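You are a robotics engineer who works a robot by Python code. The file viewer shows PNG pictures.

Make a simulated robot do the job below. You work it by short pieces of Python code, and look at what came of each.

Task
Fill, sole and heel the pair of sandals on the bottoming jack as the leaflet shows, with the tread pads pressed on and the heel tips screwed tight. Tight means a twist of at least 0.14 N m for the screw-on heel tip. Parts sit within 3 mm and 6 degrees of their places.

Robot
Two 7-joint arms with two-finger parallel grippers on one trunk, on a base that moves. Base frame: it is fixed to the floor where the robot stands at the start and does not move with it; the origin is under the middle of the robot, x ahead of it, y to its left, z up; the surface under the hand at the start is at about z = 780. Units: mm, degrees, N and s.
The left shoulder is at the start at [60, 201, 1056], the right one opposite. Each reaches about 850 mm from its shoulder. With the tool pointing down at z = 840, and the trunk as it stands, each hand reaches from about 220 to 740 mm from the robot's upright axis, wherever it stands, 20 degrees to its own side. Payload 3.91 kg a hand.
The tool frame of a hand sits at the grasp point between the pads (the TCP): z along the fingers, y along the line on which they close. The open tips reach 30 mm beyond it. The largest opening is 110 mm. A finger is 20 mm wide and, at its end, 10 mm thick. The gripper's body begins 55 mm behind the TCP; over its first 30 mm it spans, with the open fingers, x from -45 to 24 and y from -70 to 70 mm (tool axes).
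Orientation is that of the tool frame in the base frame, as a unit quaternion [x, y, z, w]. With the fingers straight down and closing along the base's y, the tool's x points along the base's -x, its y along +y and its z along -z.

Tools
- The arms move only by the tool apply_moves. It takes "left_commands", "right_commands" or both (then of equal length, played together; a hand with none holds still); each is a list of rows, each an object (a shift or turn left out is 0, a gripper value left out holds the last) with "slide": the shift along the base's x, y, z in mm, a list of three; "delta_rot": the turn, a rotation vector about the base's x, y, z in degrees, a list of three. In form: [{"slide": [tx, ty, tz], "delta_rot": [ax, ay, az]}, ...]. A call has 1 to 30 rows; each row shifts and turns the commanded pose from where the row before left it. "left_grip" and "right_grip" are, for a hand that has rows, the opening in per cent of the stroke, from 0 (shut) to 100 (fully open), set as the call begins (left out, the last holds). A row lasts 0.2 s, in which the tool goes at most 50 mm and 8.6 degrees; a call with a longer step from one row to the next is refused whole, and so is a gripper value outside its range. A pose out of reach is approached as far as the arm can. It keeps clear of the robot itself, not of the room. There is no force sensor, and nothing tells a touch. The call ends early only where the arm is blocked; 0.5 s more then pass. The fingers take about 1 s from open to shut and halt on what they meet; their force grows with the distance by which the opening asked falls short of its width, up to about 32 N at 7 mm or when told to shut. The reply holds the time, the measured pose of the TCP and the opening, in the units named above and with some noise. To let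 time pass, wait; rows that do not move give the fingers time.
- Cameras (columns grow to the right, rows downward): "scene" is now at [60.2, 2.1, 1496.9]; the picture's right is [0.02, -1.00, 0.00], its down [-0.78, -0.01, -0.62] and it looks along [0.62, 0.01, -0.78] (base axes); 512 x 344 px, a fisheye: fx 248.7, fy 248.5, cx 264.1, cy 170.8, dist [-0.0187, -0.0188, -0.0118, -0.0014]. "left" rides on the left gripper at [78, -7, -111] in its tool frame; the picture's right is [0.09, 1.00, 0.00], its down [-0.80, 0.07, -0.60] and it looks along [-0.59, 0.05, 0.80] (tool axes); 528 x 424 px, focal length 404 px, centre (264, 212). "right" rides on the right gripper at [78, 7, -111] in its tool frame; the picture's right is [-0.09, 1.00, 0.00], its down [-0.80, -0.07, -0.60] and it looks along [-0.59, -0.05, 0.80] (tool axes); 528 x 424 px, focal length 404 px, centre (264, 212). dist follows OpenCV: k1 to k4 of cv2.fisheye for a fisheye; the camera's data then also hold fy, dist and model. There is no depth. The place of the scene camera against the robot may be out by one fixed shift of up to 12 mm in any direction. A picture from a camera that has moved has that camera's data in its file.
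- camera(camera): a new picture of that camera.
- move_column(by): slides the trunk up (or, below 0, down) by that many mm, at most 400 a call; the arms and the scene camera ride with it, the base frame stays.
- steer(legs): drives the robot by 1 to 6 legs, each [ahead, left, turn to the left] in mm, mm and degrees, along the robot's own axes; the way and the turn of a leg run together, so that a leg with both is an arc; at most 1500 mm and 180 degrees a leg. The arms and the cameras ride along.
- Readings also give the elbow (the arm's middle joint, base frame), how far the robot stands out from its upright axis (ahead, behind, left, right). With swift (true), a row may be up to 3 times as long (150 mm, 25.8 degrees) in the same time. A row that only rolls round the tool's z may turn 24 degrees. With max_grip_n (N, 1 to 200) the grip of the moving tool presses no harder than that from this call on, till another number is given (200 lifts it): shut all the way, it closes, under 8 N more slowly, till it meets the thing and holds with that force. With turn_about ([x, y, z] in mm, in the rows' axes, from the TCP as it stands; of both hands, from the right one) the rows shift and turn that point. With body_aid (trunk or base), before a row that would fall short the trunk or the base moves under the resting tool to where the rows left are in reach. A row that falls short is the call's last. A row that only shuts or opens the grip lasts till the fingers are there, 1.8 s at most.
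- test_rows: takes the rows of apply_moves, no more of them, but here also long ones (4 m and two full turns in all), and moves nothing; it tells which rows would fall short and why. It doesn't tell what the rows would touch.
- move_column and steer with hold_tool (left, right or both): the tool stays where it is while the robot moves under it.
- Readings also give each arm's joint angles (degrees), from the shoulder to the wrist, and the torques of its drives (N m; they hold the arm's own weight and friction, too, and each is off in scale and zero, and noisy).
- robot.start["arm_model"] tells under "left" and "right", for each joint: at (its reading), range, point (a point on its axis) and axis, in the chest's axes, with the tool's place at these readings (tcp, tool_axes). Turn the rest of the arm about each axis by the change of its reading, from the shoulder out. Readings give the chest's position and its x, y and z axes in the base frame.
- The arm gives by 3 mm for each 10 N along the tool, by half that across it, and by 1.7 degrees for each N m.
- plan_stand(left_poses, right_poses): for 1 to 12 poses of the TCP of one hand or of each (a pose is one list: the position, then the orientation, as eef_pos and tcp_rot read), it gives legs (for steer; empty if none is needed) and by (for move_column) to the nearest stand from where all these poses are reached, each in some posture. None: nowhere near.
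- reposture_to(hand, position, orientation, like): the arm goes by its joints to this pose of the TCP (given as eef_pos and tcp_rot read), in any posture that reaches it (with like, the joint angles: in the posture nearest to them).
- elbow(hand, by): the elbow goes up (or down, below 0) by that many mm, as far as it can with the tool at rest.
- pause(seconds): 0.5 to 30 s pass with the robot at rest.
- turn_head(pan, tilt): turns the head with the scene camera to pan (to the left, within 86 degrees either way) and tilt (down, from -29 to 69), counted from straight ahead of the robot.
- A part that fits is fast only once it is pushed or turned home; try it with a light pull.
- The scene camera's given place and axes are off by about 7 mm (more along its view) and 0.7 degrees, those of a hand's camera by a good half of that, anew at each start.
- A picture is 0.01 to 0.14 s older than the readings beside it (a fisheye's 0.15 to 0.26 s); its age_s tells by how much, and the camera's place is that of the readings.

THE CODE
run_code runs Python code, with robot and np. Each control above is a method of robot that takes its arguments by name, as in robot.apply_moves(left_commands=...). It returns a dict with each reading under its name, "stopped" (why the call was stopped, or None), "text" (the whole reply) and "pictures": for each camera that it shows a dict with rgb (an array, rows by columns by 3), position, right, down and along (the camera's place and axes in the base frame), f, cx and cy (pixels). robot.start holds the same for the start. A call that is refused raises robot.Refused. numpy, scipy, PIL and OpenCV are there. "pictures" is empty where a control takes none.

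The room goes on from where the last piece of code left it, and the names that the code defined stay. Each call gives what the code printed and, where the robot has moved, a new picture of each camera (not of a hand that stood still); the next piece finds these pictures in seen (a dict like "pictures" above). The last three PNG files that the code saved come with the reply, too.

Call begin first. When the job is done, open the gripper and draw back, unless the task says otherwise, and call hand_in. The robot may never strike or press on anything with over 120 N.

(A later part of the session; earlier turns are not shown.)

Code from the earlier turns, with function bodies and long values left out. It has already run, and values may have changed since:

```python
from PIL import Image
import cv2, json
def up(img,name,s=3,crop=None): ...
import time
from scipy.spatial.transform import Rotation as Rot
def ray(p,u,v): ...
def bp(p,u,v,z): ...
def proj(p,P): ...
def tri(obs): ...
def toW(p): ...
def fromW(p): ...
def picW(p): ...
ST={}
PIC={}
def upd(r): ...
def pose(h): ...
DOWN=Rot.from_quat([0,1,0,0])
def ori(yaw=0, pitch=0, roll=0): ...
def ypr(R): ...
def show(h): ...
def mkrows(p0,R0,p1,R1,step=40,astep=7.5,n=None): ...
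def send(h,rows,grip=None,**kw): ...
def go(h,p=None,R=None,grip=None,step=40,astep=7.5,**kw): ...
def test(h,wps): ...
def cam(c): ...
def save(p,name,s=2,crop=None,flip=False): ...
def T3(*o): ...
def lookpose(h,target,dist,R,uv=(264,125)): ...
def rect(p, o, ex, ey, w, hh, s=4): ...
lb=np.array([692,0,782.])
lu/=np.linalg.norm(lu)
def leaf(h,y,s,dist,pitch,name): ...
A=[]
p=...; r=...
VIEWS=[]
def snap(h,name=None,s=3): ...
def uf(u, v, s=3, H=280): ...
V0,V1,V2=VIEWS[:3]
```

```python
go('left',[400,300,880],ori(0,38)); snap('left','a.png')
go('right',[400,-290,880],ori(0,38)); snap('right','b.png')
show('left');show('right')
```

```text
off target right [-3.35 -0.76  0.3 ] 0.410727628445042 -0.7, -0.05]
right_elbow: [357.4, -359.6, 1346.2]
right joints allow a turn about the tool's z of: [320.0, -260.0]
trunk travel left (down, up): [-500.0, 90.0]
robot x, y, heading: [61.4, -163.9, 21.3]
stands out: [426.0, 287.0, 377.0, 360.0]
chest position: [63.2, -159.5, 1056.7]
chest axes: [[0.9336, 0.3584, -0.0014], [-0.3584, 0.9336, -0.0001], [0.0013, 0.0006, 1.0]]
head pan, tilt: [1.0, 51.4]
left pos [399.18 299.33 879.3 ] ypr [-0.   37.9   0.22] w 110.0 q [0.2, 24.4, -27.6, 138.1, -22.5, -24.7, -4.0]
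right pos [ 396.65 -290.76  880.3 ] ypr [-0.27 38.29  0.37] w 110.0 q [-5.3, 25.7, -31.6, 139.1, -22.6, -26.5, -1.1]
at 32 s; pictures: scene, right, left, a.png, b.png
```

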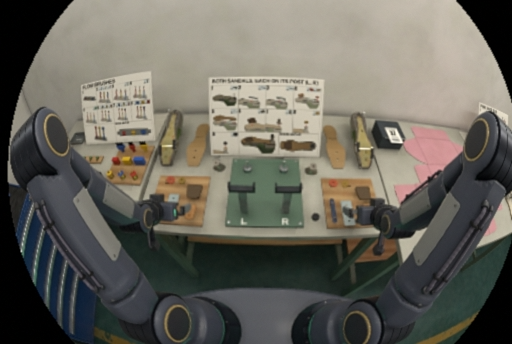

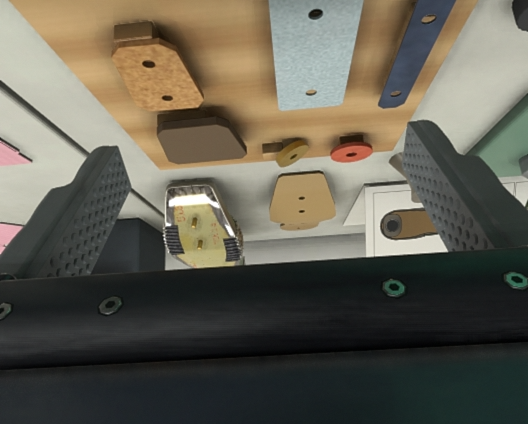

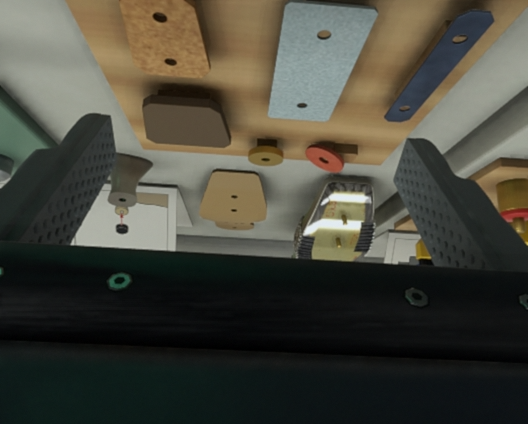

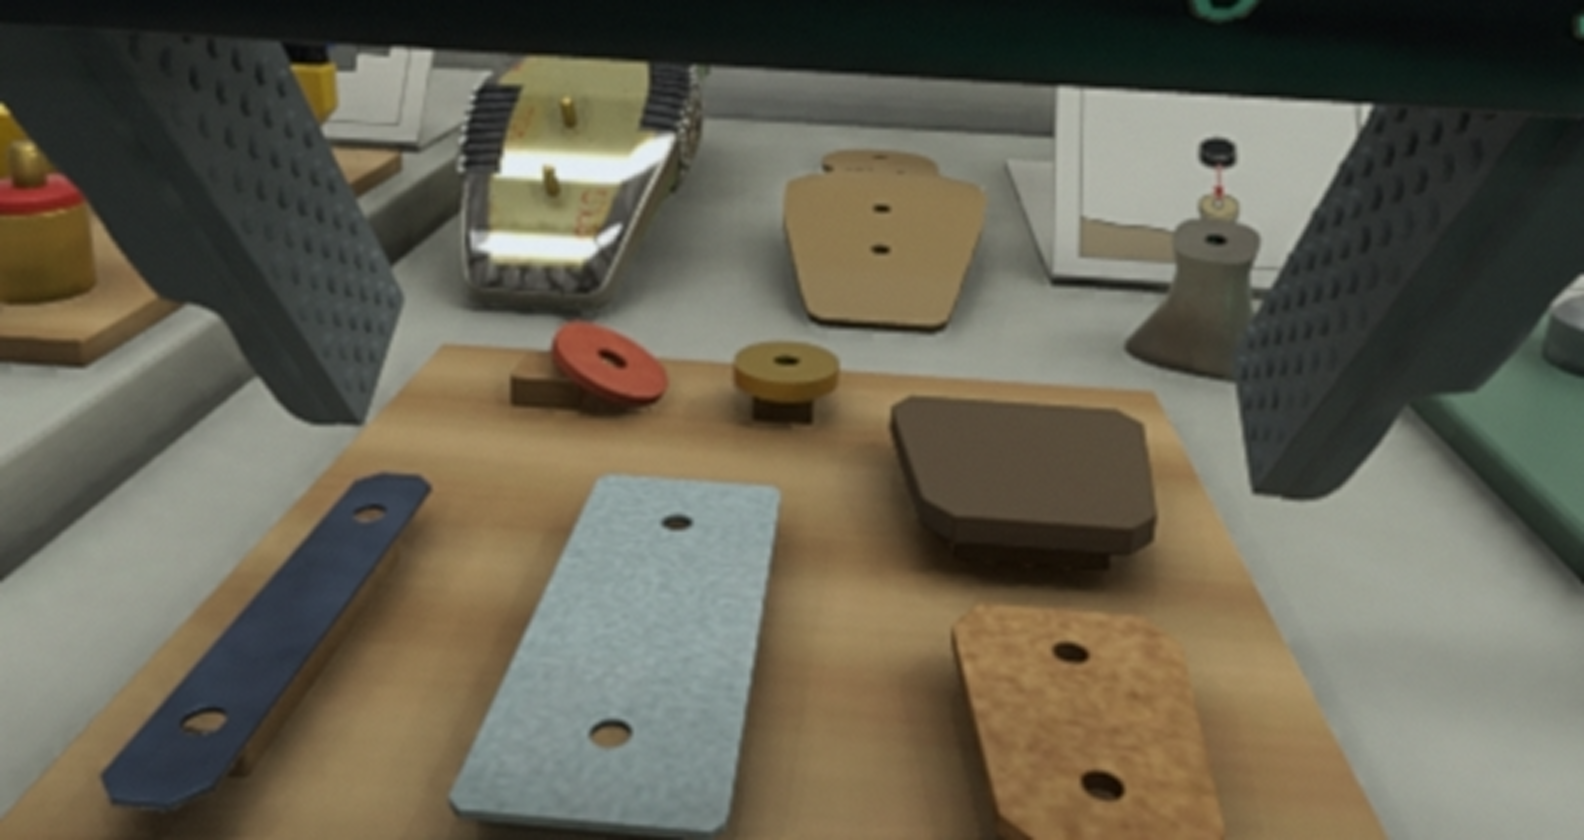

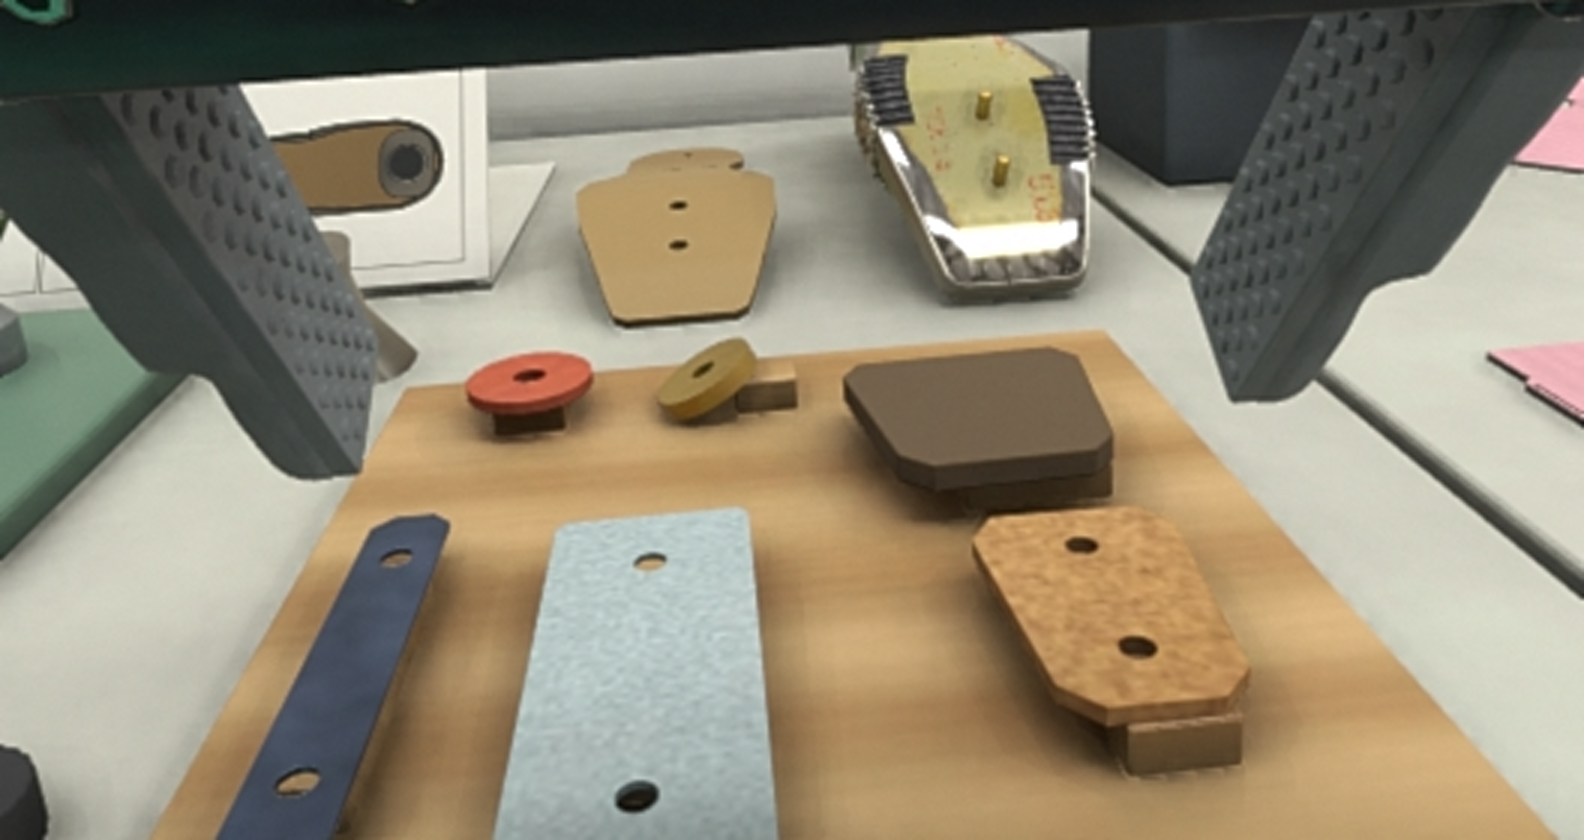

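```python
go('left',[480,330,1000],ori(0,10)); go('right',[480,-330,1000],ori(0,10))
go('left',[450,150,1100],ori(0,0)); go('right',[450,-150,1100],ori(0,0))
snap('left');snap('right')
upd(robot.turn_head(pan=60,tilt=45)); save(cam('scene'),'a.png',3)
upd(robot.turn_head(pan=-60,tilt=45)); save(cam('scene'),'b.png',3)
upd(robot.turn_head(pan=0,tilt=51)); 
```

```text
off target left [0.81 0.87 4.2 ] 0.40735541306309697 -0.67, -0.05]
right_elbow: [357.4, -359.6, 1346.2]
left joints allow a turn about the tool's z of: [180.0, -240.0]
trunk travel left (down, up): [-500.0, 90.0]
robot x, y, heading: [61.4, -163.9, 21.3]
stands out: [514.0, 287.0, 402.0, 361.0]
chest position: [63.3, -159.5, 1056.7]
chest axes: [[0.9335, 0.3585, -0.0016], [-0.3585, 0.9335, -0.0001], [0.0015, 0.0006, 1.0]]
head pan, tilt: [1.0, 51.4]
at 44 s; pictures: scene, right, left, a.png, b.png
```

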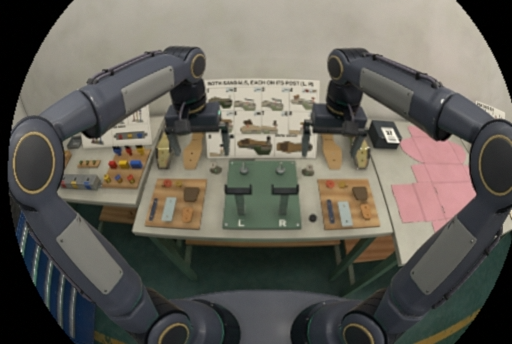

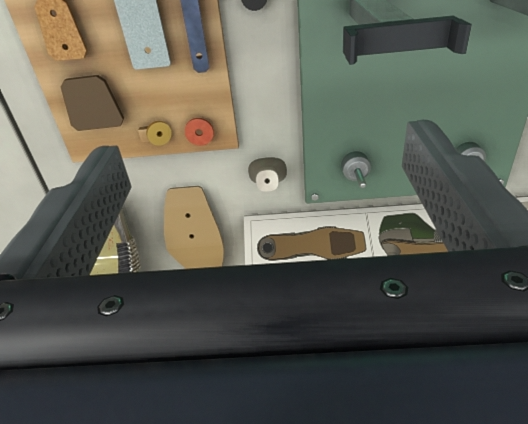

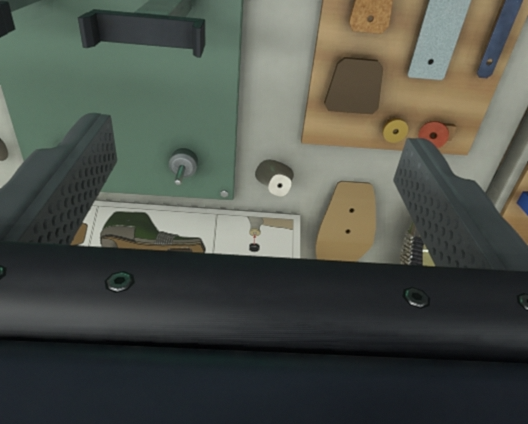

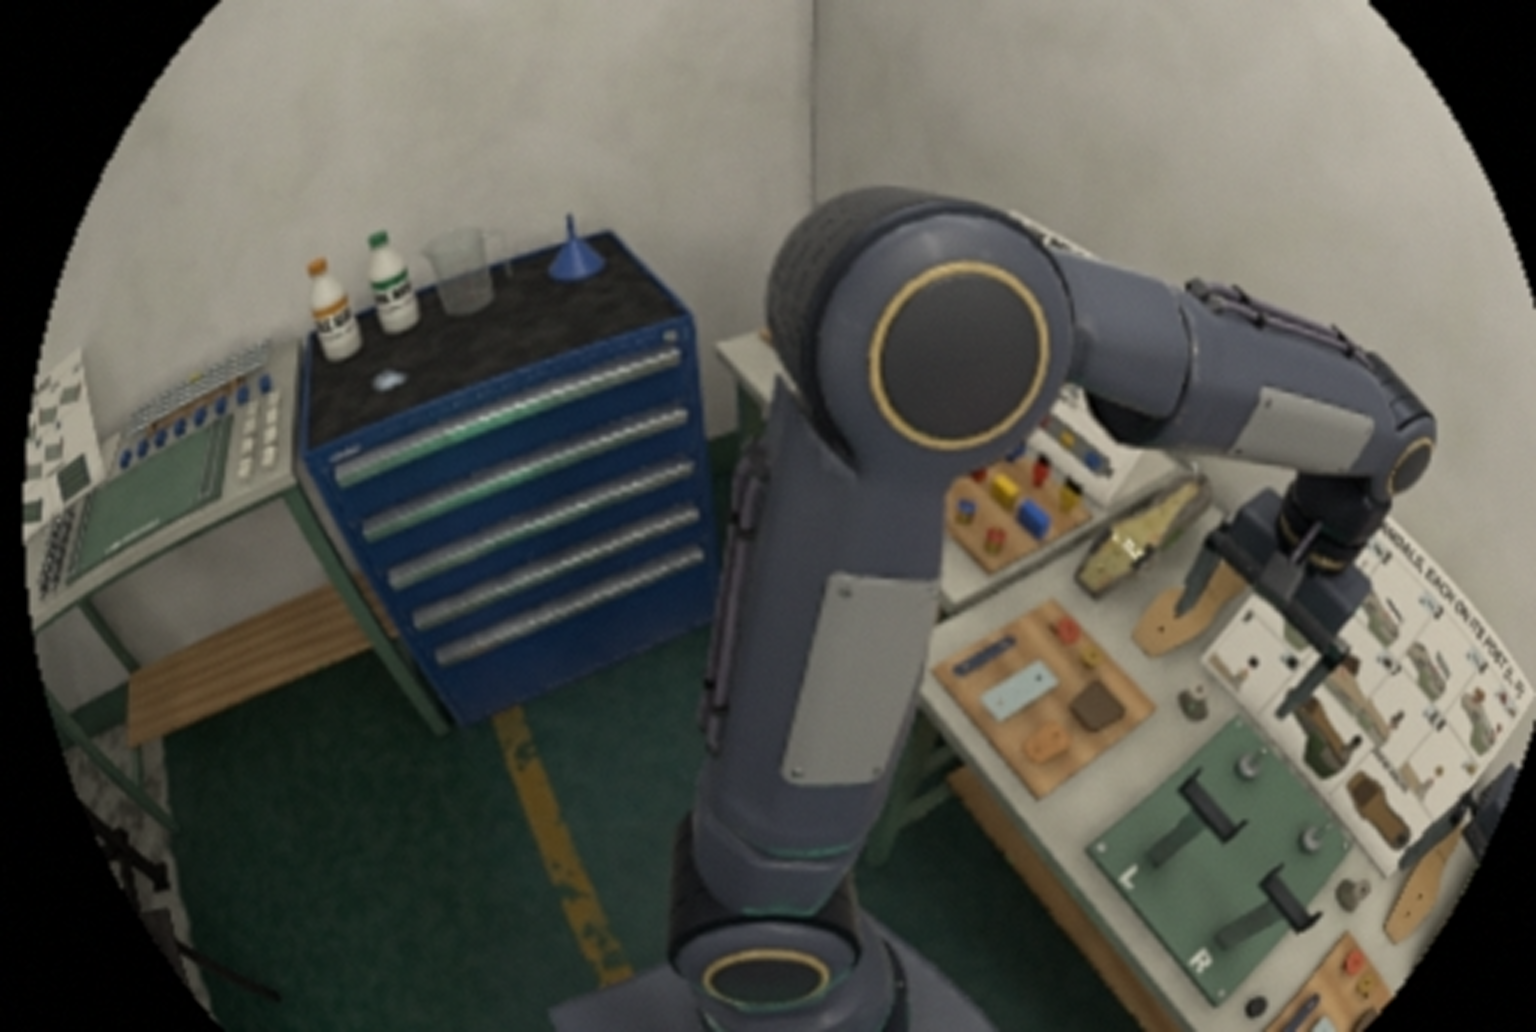

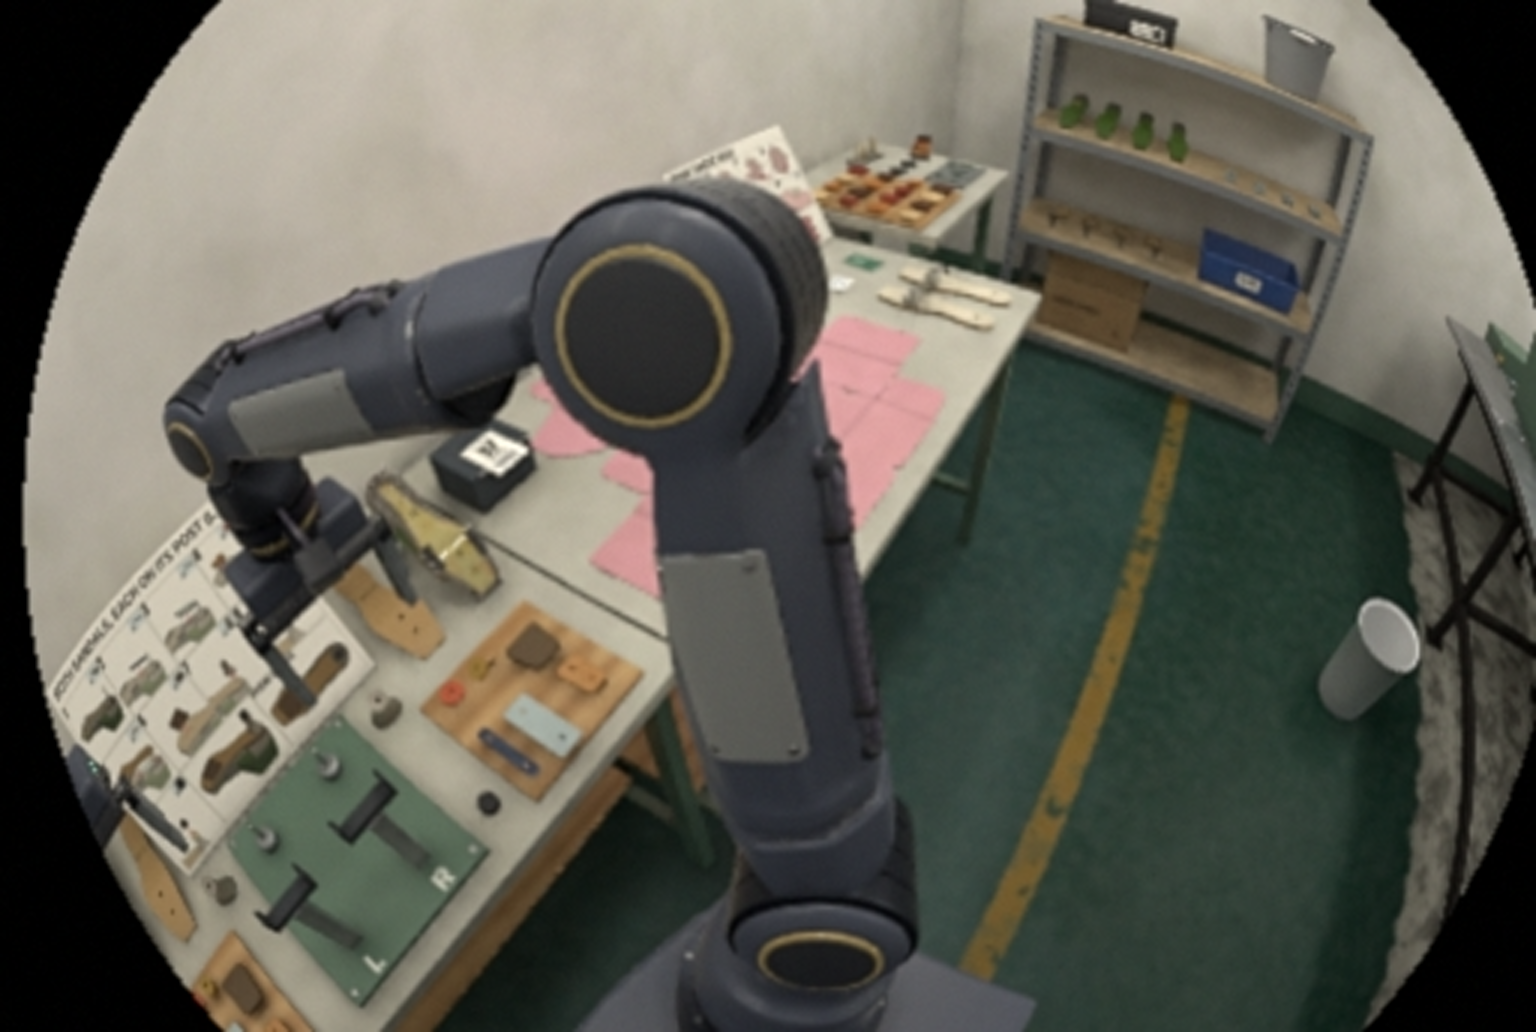

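```python
acc={'left':[],'right':[]}
for i in range(60):
    upd(robot.pause(seconds=0.5))
    for h in acc:
        P,R=pose(h); acc[h].append(np.r_[P,(R*DOWN.inv()).as_rotvec(degrees=True)])
NOM={}
for h in acc:
    A=np.array(acc[h]); m=A.mean(0); print(h,m,A.std(0))
    p=cam(h); R=Rot.from_rotvec(m[3:],degrees=True)*DOWN
    c=R.inv().apply(p['position']-m[:3]); ax=R.inv().apply(np.array([p['right'],p['down'],p['along']]))
    print(c); print(np.round(ax,4).tolist())
    NOM[h]=(c,ax)
```

```text
left [ 451.4   151.28 1101.2     0.04    0.23    0.2 ] [0. 0. 0. 0. 0. 0.]
[  79.75   -7.76 -111.59]
[[0.0872, 0.9963, 0.001], [-0.8008, 0.0706, -0.5947], [-0.5926, 0.0511, 0.8039]]
right [ 449.73 -150.25 1100.9     0.27    0.18    0.09] [0. 0. 0. 0. 0. 0.]
[  76.99    7.46 -110.92]
[[-0.0886, 0.9961, 0.0003], [-0.801, -0.0711, -0.5944], [-0.592, -0.0528, 0.8042]]
at 75 s; pictures: scene
```

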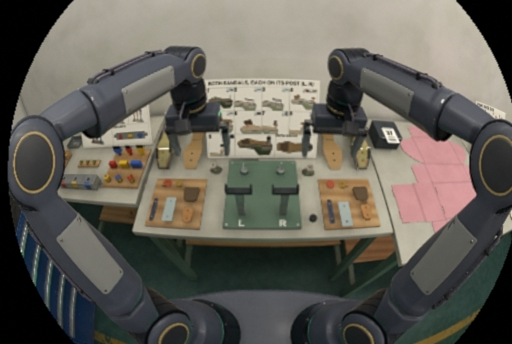

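```python
def boxpts(x0,x1,y0,y1,z0,z1,d=12):
    g=np.meshgrid(*[np.linspace(a,b,max(2,int((b-a)/d)+2)) for a,b in((x0,x1),(y0,y1),(z0,z1))]); return np.stack(g,-1).reshape(-1,3)
def handpts(w=110):
    L=[boxpts(-10,10,w/2,w/2+10,10,30),boxpts(-10,10,-w/2-10,-w/2,10,30),boxpts(-14,14,w/2,w/2+20,-55,10),boxpts(-14,14,-w/2-20,-w/2,-55,10),
       boxpts(-45,24,-76,76,-85,-55),boxpts(-45,40,-72,72,-130,-85),boxpts(40,105,-28,28,-140,-92),boxpts(-48,48,-48,48,-250,-130)]
    return np.vstack(L)
OBST={'cradleL':(428,475,25,122,770,947),'cradleR':(428,475,-102,-8,770,947),'pins':(595,632,-75,92,770,845),'table':(367,1000,-1500,1500,0,800),
      'lastL':(595,900,350,440,770,925),'lastR':(595,900,-425,-335,770,925),'heelL':(595,640,160,215,770,826),'heelR':(590,640,-190,-135,770,826),
      'brushes':(480,700,450,800,770,865),'box':(690,850,-620,-460,770,860),'wall':(940,1200,-2000,2000,0,2000)}
def clearance(P,R,w=110,skip=(),pts=None):
    X=R.apply(handpts(w) if pts is None else pts)+P; best=(1e9,'')
    for k,b in OBST.items():
        if k in skip: continue
        lo=np.array(b[::2]);hi=np.array(b[1::2]); d=np.linalg.norm(np.maximum(0,np.maximum(lo-X,X-hi)),axis=1).min()
        best=min(best,(round(float(d),1),k))
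    for k,(y0,y1) in {'leaflet':(-200,222),'leaflet2':(455,900)}.items():
        if k in skip: continue
        n=np.array([-lu[2],0,lu[0]]); dn=np.maximum(0,(X-lb)@n); ds=np.maximum(0,(X-lb)@lu-312); dy=np.maximum(0,np.maximum(y0-X[:,1],X[:,1]-y1))
        best=min(best,(round(float(np.sqrt(dn**2+ds**2+dy**2).min()),1),k))
    return best
def pathclear(P0,R0,P1,R1,**k):
    rv=(R1*R0.inv()).as_rotvec()
    return min(clearance(np.array(P0)+(np.array(P1)-P0)*t,Rot.from_rotvec(rv*t)*R0,**k) for t in np.linspace(0,1,9))
PAIRS={'left':[],'right':[]}
def snap(h,name=None,s=3):
    p=cam(h); p['h']=h; p['i']=len(VIEWS); VIEWS.append(p); p['w']=ST[h+'_gripper_width']
    P,R=pose(h); e=np.r_[R.inv().apply(p['position']-P),R.inv().apply(np.array([p['right'],p['down'],p['along']])).ravel()]
    if not PAIRS[h] or np.abs(PAIRS[h][-1]-e).max()>1e-3: PAIRS[h].append(e)
    if name: save(p,name,s,(0,0,528,280),flip=True)
    return p
CAL={}
for h,t in(('left',(455,300,795)),('right',(455,-290,795))):
    L=[]
    for (yw,pt,rl,d) in [(0,-20,0,260),(0,0,0,230),(0,20,0,230),(0,0,22,250),(0,0,-22,250),(45,0,0,240),(90,-15,0,260),(90,8,0,260),(45,-20,0,300),(-45,-20,0,300),(-45,0,0,240),(-90,-15,0,260),(-90,8,0,260),(0,-15,0,330)]:
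        R=ori(yw,pt,rl); L.append((lookpose(h,t,d,R),R))
    CAL[h]=L; P0,R0=pose(h)
    for P,R in L:
        print(h,P,ypr(R),pathclear(P0,R0,P,R)); P0,R0=P,R
    test(h,L[:7])
```

```text
left [471.49 297.71 923.64] [  0. -20.   0.] (50.7, 'cradleL')
left [438.87 298.8  894.22] [ 0. -0.  0.] (64.2, 'table')
left [405.91 298.8  882.72] [ 0. 20.  0.] (51.1, 'table')
left [430.62 254.23 903.15] [ 0. -0. 22.] (30.6, 'cradleL')
left [430.62 342.2  904.59] [  0.  -0. -22.] (30.6, 'cradleL')
left [441.78 284.57 903.32] [45. -0.  0.] (52.4, 'table')
left [457.29 305.21 924.59] [ 90. -15.  -0.] (69.2, 'lastL')
left [457.29 254.16 916.32] [90.  8.  0.] (48.3, 'cradleL')
left [467.15 306.86 963.5 ] [ 45. -20.   0.] (48.3, 'cradleL')
left [461.86 287.85 963.5 ] [-45. -20.  -0.] (78.8, 'lastL')
left [439.57 313.22 903.32] [-45.  -0.   0.] (73.3, 'table')
left [452.71 294.79 924.59] [-90. -15.   0.] (73.3, 'table')
left [452.71 345.84 916.32] [-90.   8.   0.] (67.3, 'lastL')
left [448.82 295.17 993.61] [  0. -15.   0.] (67.2, 'lastL')
every row is in reach
right [ 471.68 -286.11  921.32] [  0. -20.   0.] (60.8, 'cradleR')
right [ 439.75 -287.25  892.06] [ 0. -0.  0.] (62.1, 'table')
right [ 407.47 -287.25  880.99] [ 0. 20.  0.] (49.4, 'table')
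right [ 431.56 -329.94  903.21] [ 0. -0. 22.] (48.9, 'table')
right [ 431.56 -243.56  900.59] [  0.  -0. -22.] (39.4, 'cradleR')
right [ 439.11 -301.47  901.18] [45. -0.  0.] (39.4, 'cradleR')
right [ 451.11 -284.4   922.3 ] [ 90. -15.  -0.] (71.2, 'table')
right [ 451.11 -334.58  914.37] [90.  8.  0.] (68.9, 'lastR')
right [ 460.91 -276.45  961.19] [ 45. -20.   0.] (66.0, 'lastR')
right [ 468.55 -295.91  961.19] [-45. -20.  -0.] (78.4, 'lastR')
right [ 443.53 -274.11  901.18] [-45.  -0.   0.] (71.2, 'table')
right [ 458.89 -295.6   922.3 ] [-90. -15.   0.] (65.4, 'lastR')
right [ 458.89 -245.42  914.37] [-90.   8.   0.] (51.3, 'cradleR')
right [ 449.44 -283.45  991.35] [  0. -15.   0.] (51.3, 'cradleR')
every row is in reach
at 75 s; pictures: scene
```

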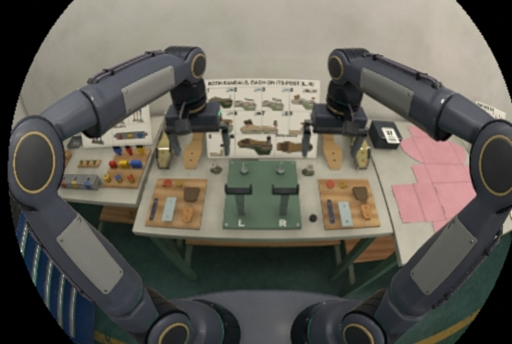

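```python
def sheet(imgs,name,cols=3):
    hh=max(i.shape[0] for i in imgs);w=max(i.shape[1] for i in imgs);rows=(len(imgs)+cols-1)//cols
    S=np.zeros((rows*hh,cols*w,3),np.uint8)
    for k,i in enumerate(imgs): S[k//cols*hh:k//cols*hh+i.shape[0],k%cols*w:k%cols*w+i.shape[1]]=i
    Image.fromarray(S).save(name)
def go(h,p=None,R=None,grip=None,step=40,astep=7.5,**kw):
    p0,R0=pose(h)
    if p is None:p=p0
    if R is None:R=R0
    r=send(h,mkrows(p0,R0,p,R,step,astep),grip,**kw)
    p1,R1=pose(h); e=np.linalg.norm(p1-p); ea=np.degrees((R1*R.inv()).magnitude())
    if e>6 or ea>2: print('off target',h,p1-p,ea, r['text'][:300])
    return r
CV={}
for h,t in(('left',(455,300,795)),('right',(455,-290,795))):
    L=CAL[h]; k=3 if h=='left' else 4; R=ori(0,0,15 if h=='left' else -15); L[k]=(lookpose(h,t,260,R),R)
    go(h,[460,t[1],1020],ori(0,-10))
    CV[h]=[]
    for P,R in L:
        r=go(h,P,R)
        if r['stopped']: break
        robot.pause(seconds=0.5); upd(robot.pause(seconds=0.5)); CV[h].append(snap(h))
    sheet([v['rgb'][:280] for v in CV[h]],h+'.png')
    A=np.array(PAIRS[h]); print(len(A),A.mean(0)[:3],np.round(A.mean(0)[3:],4).tolist(),A.std(0)[:3]); show(h)
```

```text
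14 [  78.38   -7.03 -111.94] [0.0878, 0.9961, 0.0004, -0.8007, 0.0708, -0.5949, -0.5926, 0.0519, 0.8038] [0.93 1.   1.15]
left pos [452.64 295.73 994.4 ] ypr [  0.15 -14.96  -0.01] w 110.0 q [-9.1, 30.0, -20.8, 86.7, -11.9, 77.1, -3.6]
14 [  78.04    6.85 -111.24] [-0.0879, 0.9961, 0.0004, -0.8011, -0.0705, -0.5943, -0.592, -0.0525, 0.8042] [0.96 0.97 0.67]
right pos [ 448.99 -286.11  990.6 ] ypr [ -0.1  -14.99  -0.16] w 110.0 q [-1.7, 29.0, -8.2, 88.3, -17.5, 77.1, 2.8]
at 152 s; pictures: scene, right, left, left.png, right.png
```

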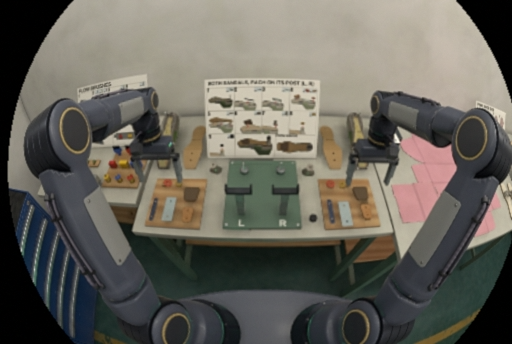

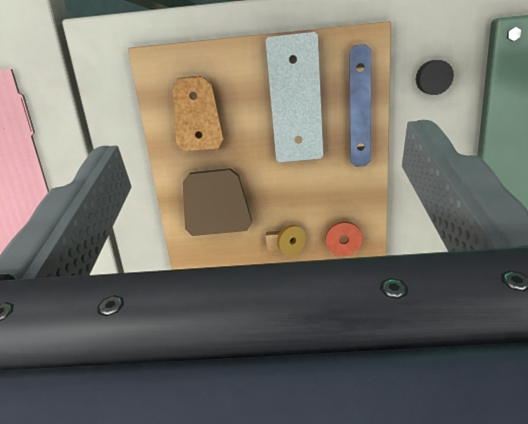

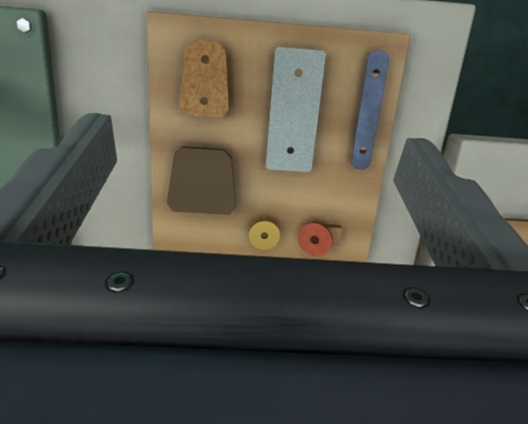

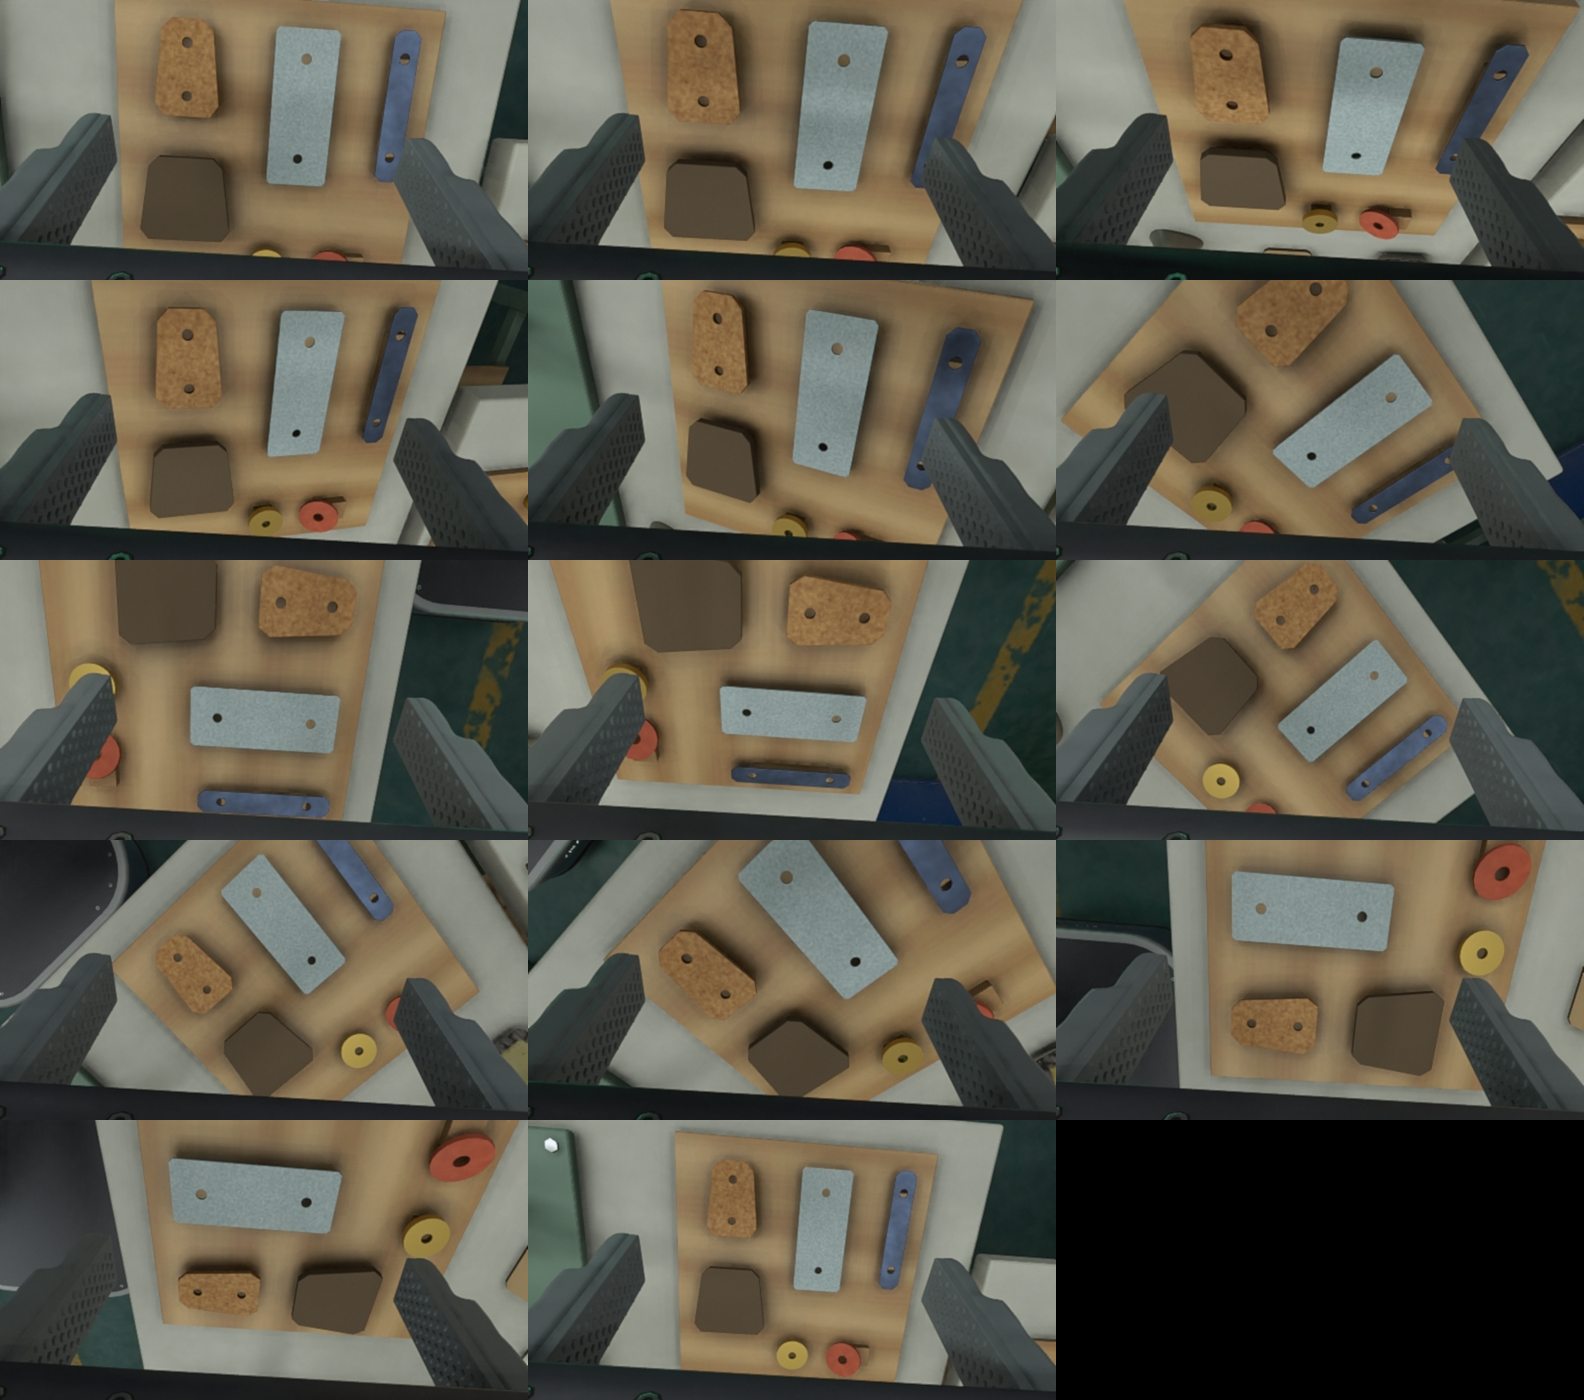

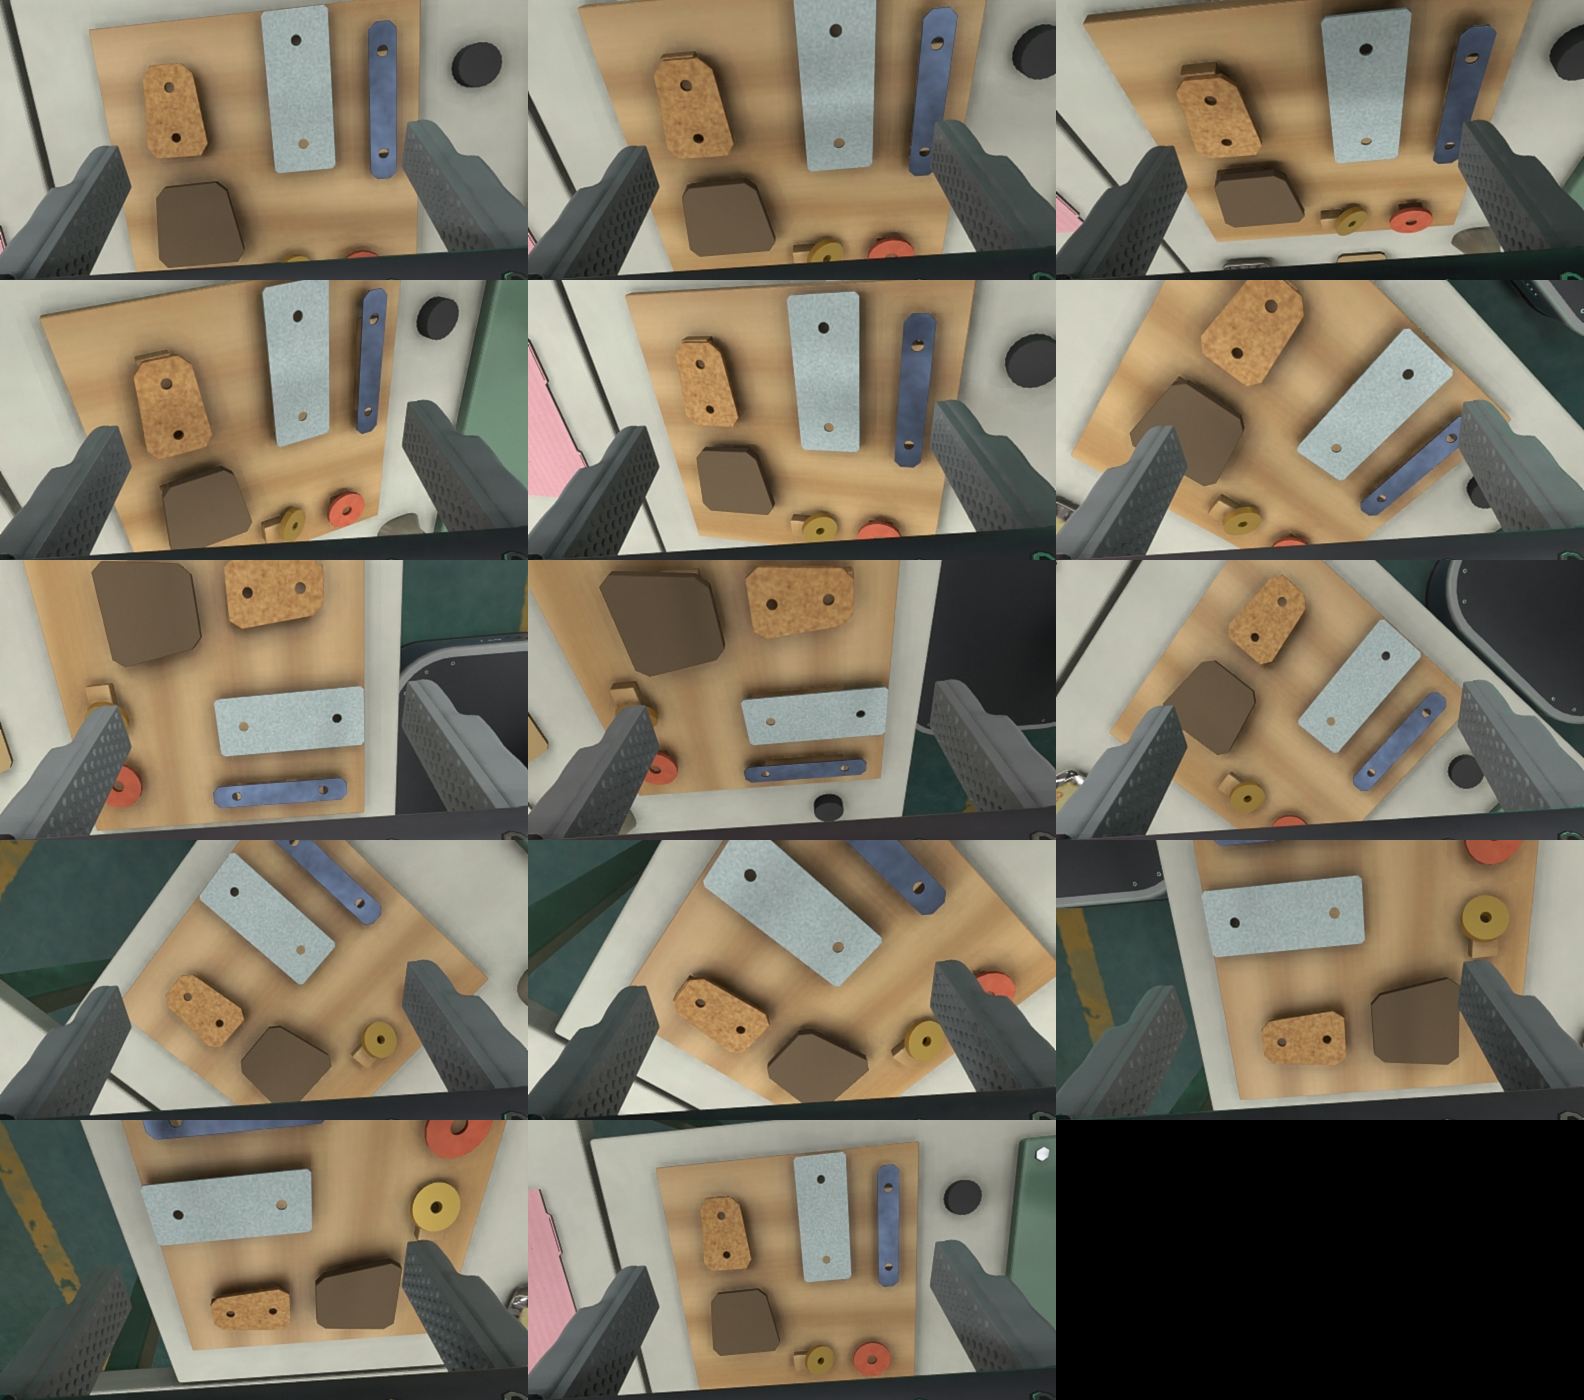

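```python
from scipy.optimize import least_squares, minimize
from scipy import ndimage as ndi
def orth(A):
    U,_,Vt=np.linalg.svd(A); return U@Vt
NOM={}
for h,sg in(('left',1),('right',-1)):
    NOM[h]=(np.array([78.2,-6.9*sg,-111.5]),orth(np.array([[0.0878*sg,0.9961,0],[-0.801,0.0706*sg,-0.5946],[-0.5923,0.0522*sg,0.804]])))
def toolpose(p):
    c,A=NOM[p['h']]; B=orth(np.array(p.get('raw',p)['axes'] if 'raw' in p else [p['right'],p['down'],p['along']])); R=Rot.from_matrix(B.T@A)
    pos=p['raw']['position'] if 'raw' in p else p['position']
    return pos-R.apply(c),R
MNT={h:np.zeros(7) for h in NOM}
def correct(p,m=None):
    if 'raw' not in p: p['raw']={'position':np.array(p['position']),'axes':np.array([p['right'],p['down'],p['along']]),'f':p['f']}
    if 'tool' not in p: p['tool']=toolpose(p)
    h=p['h']; m=MNT[h] if m is None else m; P,R=p['tool']; c,A=NOM[h]
    p['position']=P+R.apply(c+m[:3]); B=R.apply(Rot.from_rotvec(m[3:6],degrees=True).apply(A))
    p['right'],p['down'],p['along']=B; p['f']=p['raw']['f']+m[6]
    return p
for v in VIEWS: correct(v)
# gripper mask
def gmask(h):
    m=np.ones((424,528),np.uint8)
    if h=='left':
        P=[[(0,240),(528,268),(528,424),(0,424)],[(0,183),(33,147),(56,143),(80,112),(113,111),(120,162),(72,246),(0,246)],[(392,172),(406,136),(432,137),(456,176),(478,180),(528,233),(528,272),(432,272)]]
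    else:
        P=[[(0,278),(528,246),(528,424),(0,424)],[(0,255),(50,187),(72,180),(96,144),(120,143),(134,188),(92,278),(0,280)],[(400,165),(405,119),(436,118),(460,152),(481,154),(528,200),(528,252),(447,255)]]
    for q in P: cv2.fillPoly(m,[np.array(q,np.int32)],0)
    return cv2.erode(m,np.ones((5,5),np.uint8))
GM={h:gmask(h) for h in NOM}
def basis(n):
    n=np.array(n,float)/np.linalg.norm(n); ex=np.array([1.,0,0]) if abs(n[0])<.9 else np.array([0,1.,0]); ex=ex-n*(ex@n); ex/=np.linalg.norm(ex); return ex,np.cross(n,ex),n
def samp(p,X):
    uv=proj(p,X.reshape(-1,3)); img=p.get('_f')
    if img is None: img=p['_f']=np.stack([ndi.spline_filter(p['rgb'][...,k].astype(float),3) for k in range(3)])
    return np.stack([ndi.map_coordinates(img[k],[uv[:,1],uv[:,0]],order=3,prefilter=False,mode='nearest') for k in range(3)],-1).reshape(X.shape[:-1]+(3,))
def fitcircle(p,P,r,n=(0,0,1),search=3,arc=(0,360),dr=0.45,fitr=False):
    ex,ey,n=basis(n); a=np.radians(np.linspace(arc[0],arc[1],40,endpoint=False)); D=np.cos(a)[:,None]*ex+np.sin(a)[:,None]*ey
    def sc(x):
        c=np.array(P)+x[0]*ex+x[1]*ey; rr=x[2] if len(x)>2 else r
        g=np.linalg.norm(samp(p,c+D*(rr+dr))-samp(p,c+D*(rr-dr)),axis=1); return -np.mean(np.sqrt(g+4))
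    g=np.arange(-search,search+.01,0.6); best=min(((sc((x,y)),x,y) for x in g for y in g))
    x0=np.array(best[1:]+((r,) if fitr else ()))
    res=minimize(sc,x0,method='Nelder-Mead',options=dict(xatol=.01,fatol=1e-3,initial_simplex=np.vstack([x0,x0+.3*np.eye(len(x0))])))
    c=np.array(P)+res.x[0]*ex+res.x[1]*ey
    return c,(res.x[2] if fitr else r),-res.fun
def visible(p,P,r=4):
    uv=proj(p,np.array(P)+np.array([[r,0,0],[-r,0,0],[0,r,0],[0,-r,0],[0,0,0]])).round().astype(int)
    if (uv[:,0]<2).any() or (uv[:,0]>525).any() or (uv[:,1]<2).any() or (uv[:,1]>420).any(): return False
    return bool(GM[p['h']][uv[:,1],uv[:,0]].all())
FE={}
vl,vr=CV['left'][-1],CV['right'][-1]
l0,r0=CV['left'][2],CV['right'][2]
FE['left']={'cov1':[(298,72),(1376-1056,72)],'cov2':[(290,150),(1356-1056,156)],'cork1':[(205,59),(1226-1056,54)],'cork2':[(204,101),(1232-1056,104)],'sh1':[(376,73),(1500-1056,74)],'sh2':[(363,150),(1454-1056,157)],'brass':[(264,236),(1320-1056,223)]}
FE['right']={'cov1':[(293,59),(1366-1056,49)],'cov2':[(298,139),(1366-1056,141)],'cork1':[(193,96),(1210-1056,100)],'cork2':[(198,135),(1226-1056,142)],'sh1':[(360,67),(1471-1056,57)],'sh2':[(361,147),(1450-1056,145)],'red':[(343,240),(1411-1056,221)]}
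PT={}
for h,(a,b) in(('left',(vl,l0)),('right',(vr,r0))):
    for k,(u1,u2) in FE[h].items():
        P,e=tri([(a,*u1),(b,*u2)]); PT[h,k]=P; print(h,k,P,e,fitcircle(a,P,2.7,fitr=True,search=1.2)[1:])
```

```text
left cov1 [416.81 322.62 795.24] [0.2, 0.2] (np.float64(3.1049223371577614), np.float64(7.7221903146698425))
left cov2 [477.84 323.08 795.09] [0.2, 0.2] (np.float64(2.7937819436853433), np.float64(10.84622546525019))
left cork1 [413.6  251.56 796.49] [0.4, 0.4] (np.float64(3.074649988911708), np.float64(7.7972517538835975))
left cork2 [444.5  251.52 795.54] [0.3, 0.3] (np.float64(3.0868914101205847), np.float64(7.400058051117815))
left sh1 [412.54 382.93 793.71] [0.2, 0.2] (np.float64(2.941955715632104), np.float64(7.564452076242754))
left sh2 [473.41 383.26 793.55] [0.4, 0.4] (np.float64(3.002393520690452), np.float64(7.192286293885789))
left brass [557.37 308.35 794.98] [0.1, 0.1] (np.float64(3.2394576092209677), np.float64(9.157021102737914))
right cov1 [ 407.3  -264.72  797.98] [0.1, 0.1] (np.float64(2.93371315941092), np.float64(12.851101914040829))
right cov2 [ 466.96 -264.17  797.38] [0.0, 0.0] (np.float64(3.126860355030029), np.float64(8.322371997659658))
right cork1 [ 427.34 -342.2   798.65] [0.3, 0.3] (np.float64(3.014691522358574), np.float64(9.328890816121412))
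right cork2 [ 457.24 -342.61  798.78] [0.3, 0.3] (np.float64(2.802434327097094), np.float64(11.063949310498462))
right sh1 [ 417.2  -215.83  796.95] [0.5, 0.5] (np.float64(3.051885066699546), np.float64(7.9828441486591215))
right sh2 [ 477.78 -214.5   795.72] [0.3, 0.3] (np.float64(2.922112170942645), np.float64(8.585632652141797))
right red [ 558.62 -229.62  796.5 ] [0.2, 0.2] (np.float64(4.29677399920908), np.float64(7.2814331057685475))
at 152 s; pictures: none, as the robot has not moved
```

```python
def collect(h,search):
    obs=[]
    for v in CV[h]:
        for k in FE[h]:
            P=PT[h,k]; r={'brass':3.2,'red':4.2}.get(k,3.0)
            if not visible(v,P,6): continue
            c,_,s=fitcircle(v,P,r,search=search)
            if s>5.5: obs.append((v,k,proj(v,c)[0]))
    return obs
def ba(h,obs,fitf=False):
    ks=list(FE[h]); x0=np.r_[MNT[h],np.concatenate([PT[h,k] for k in ks])]
    def f(x):
        m=x[:7].copy()
        if not fitf: m[6]=0
        for v in CV[h]: correct(v,m)
        return np.r_[np.concatenate([proj(v,x[7+3*ks.index(k):10+3*ks.index(k)])[0]-uv for v,k,uv in obs]),x[6]*1e-3]
    s=least_squares(f,x0,loss='soft_l1',f_scale=.3); e=f(s.x)[:-1].reshape(-1,2)
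    sd=np.sqrt(np.diag(np.linalg.pinv(s.jac.T@s.jac)))[:7]*0.3
    print(h,len(obs),'m',s.x[:7],'sd',sd,'med err',np.median(np.linalg.norm(e,axis=1)).round(2),'max',np.abs(e).max().round(2))
    return s.x,ks,e
t0=time.time()
OB={}
for h in NOM:
    for search in(5.4,1.2):
        obs=collect(h,search); x,ks,e=ba(h,obs); MNT[h]=np.r_[x[:6],0]
        for i,k in enumerate(ks): PT[h,k]=x[7+3*i:10+3*i]
        for v in CV[h]: correct(v)
    OB[h]=obs
    for k in ks: print(k,PT[h,k])
    print([ (v['i'],e[[i for i,o in enumerate(obs) if o[0] is v]].mean(0).round(2).tolist()) for v in CV[h]])
    ba(h,obs,True)
for v in VIEWS: correct(v)
print(time.time()-t0)
```

```text
left 74 m [ -1.01   0.19 -11.54  -0.38   0.21  -0.28   0.  ] sd [  0.98   0.49   2.33   0.16   0.1    0.4  300.  ] med err 1.04 max 3.11
left 81 m [ -0.97   0.52 -13.9   -0.27   0.37  -0.41   0.  ] sd [  0.89   0.47   2.13   0.15   0.11   0.38 300.  ] med err 1.17 max 3.12
cov1 [419.26 326.74 799.18]
cov2 [482.3  327.66 798.71]
cork1 [415.79 252.38 801.58]
cork2 [447.27 252.85 801.6 ]
sh1 [414.05 389.94 797.23]
sh2 [476.96 389.94 797.59]
brass [562.41 312.68 801.55]
[(9, [-0.05, -0.17]), (10, [-0.92, -1.23]), (11, [0.75, 1.06]), (12, [-0.48, 0.13]), (13, [0.59, -2.39]), (14, [1.04, 1.99]), (15, [-0.79, 0.21]), (16, [-0.24, -0.06]), (17, [-0.26, -2.27]), (18, [0.48, 0.15]), (19, [-0.01, -0.67]), (20, [2.15, 2.11]), (21, [-2.03, 0.78]), (22, [0.85, -0.04])]
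left 81 m [ -2.16   0.25 -11.46  -0.48  -0.41  -0.46 -25.48] sd [0.9  0.49 2.37 0.19 0.16 0.45 3.7 ] med err 1.22 max 3.38
right 78 m [-0.86  0.69 -2.7  -0.48 -0.07  0.99  0.  ] sd [  0.75   0.3    1.56   0.14   0.11   0.34 300.  ] med err 1.05 max 3.32
right 78 m [-0.88  0.69 -2.66 -0.48 -0.07  0.98 -0.  ] sd [  0.75   0.3    1.57   0.14   0.11   0.34 300.  ] med err 1.04 max 3.34
cov1 [ 409.94 -263.45  799.21]
cov2 [ 469.95 -263.84  799.5 ]
cork1 [ 428.1  -341.43  800.68]
cork2 [ 458.1  -342.16  800.78]
sh1 [ 420.78 -213.7   798.44]
sh2 [ 481.33 -214.67  798.88]
red [ 560.7  -230.47  800.38]
[(23, [-0.22, 0.55]), (24, [-0.01, 0.17]), (25, [-0.43, 1.21]), (26, [0.06, -0.88]), (27, [0.31, -0.08]), (28, [-0.11, 2.09]), (29, [1.27, -1.23]), (30, [2.14, 0.0]), (31, [-0.13, 0.39]), (32, [-0.11, -1.82]), (33, [-3.0, -0.74]), (34, [0.42, -0.12]), (35, [0.04, -1.62]), (36, [-0.16, 0.7])]
right 78 m [-0.76  0.77 -3.18 -0.44 -0.23  0.94 -6.19] sd [0.75 0.31 1.66 0.15 0.17 0.36 4.87] med err 1.13 max 3.34
19.019659519195557
at 152 s; pictures: none, as the robot has not moved
```

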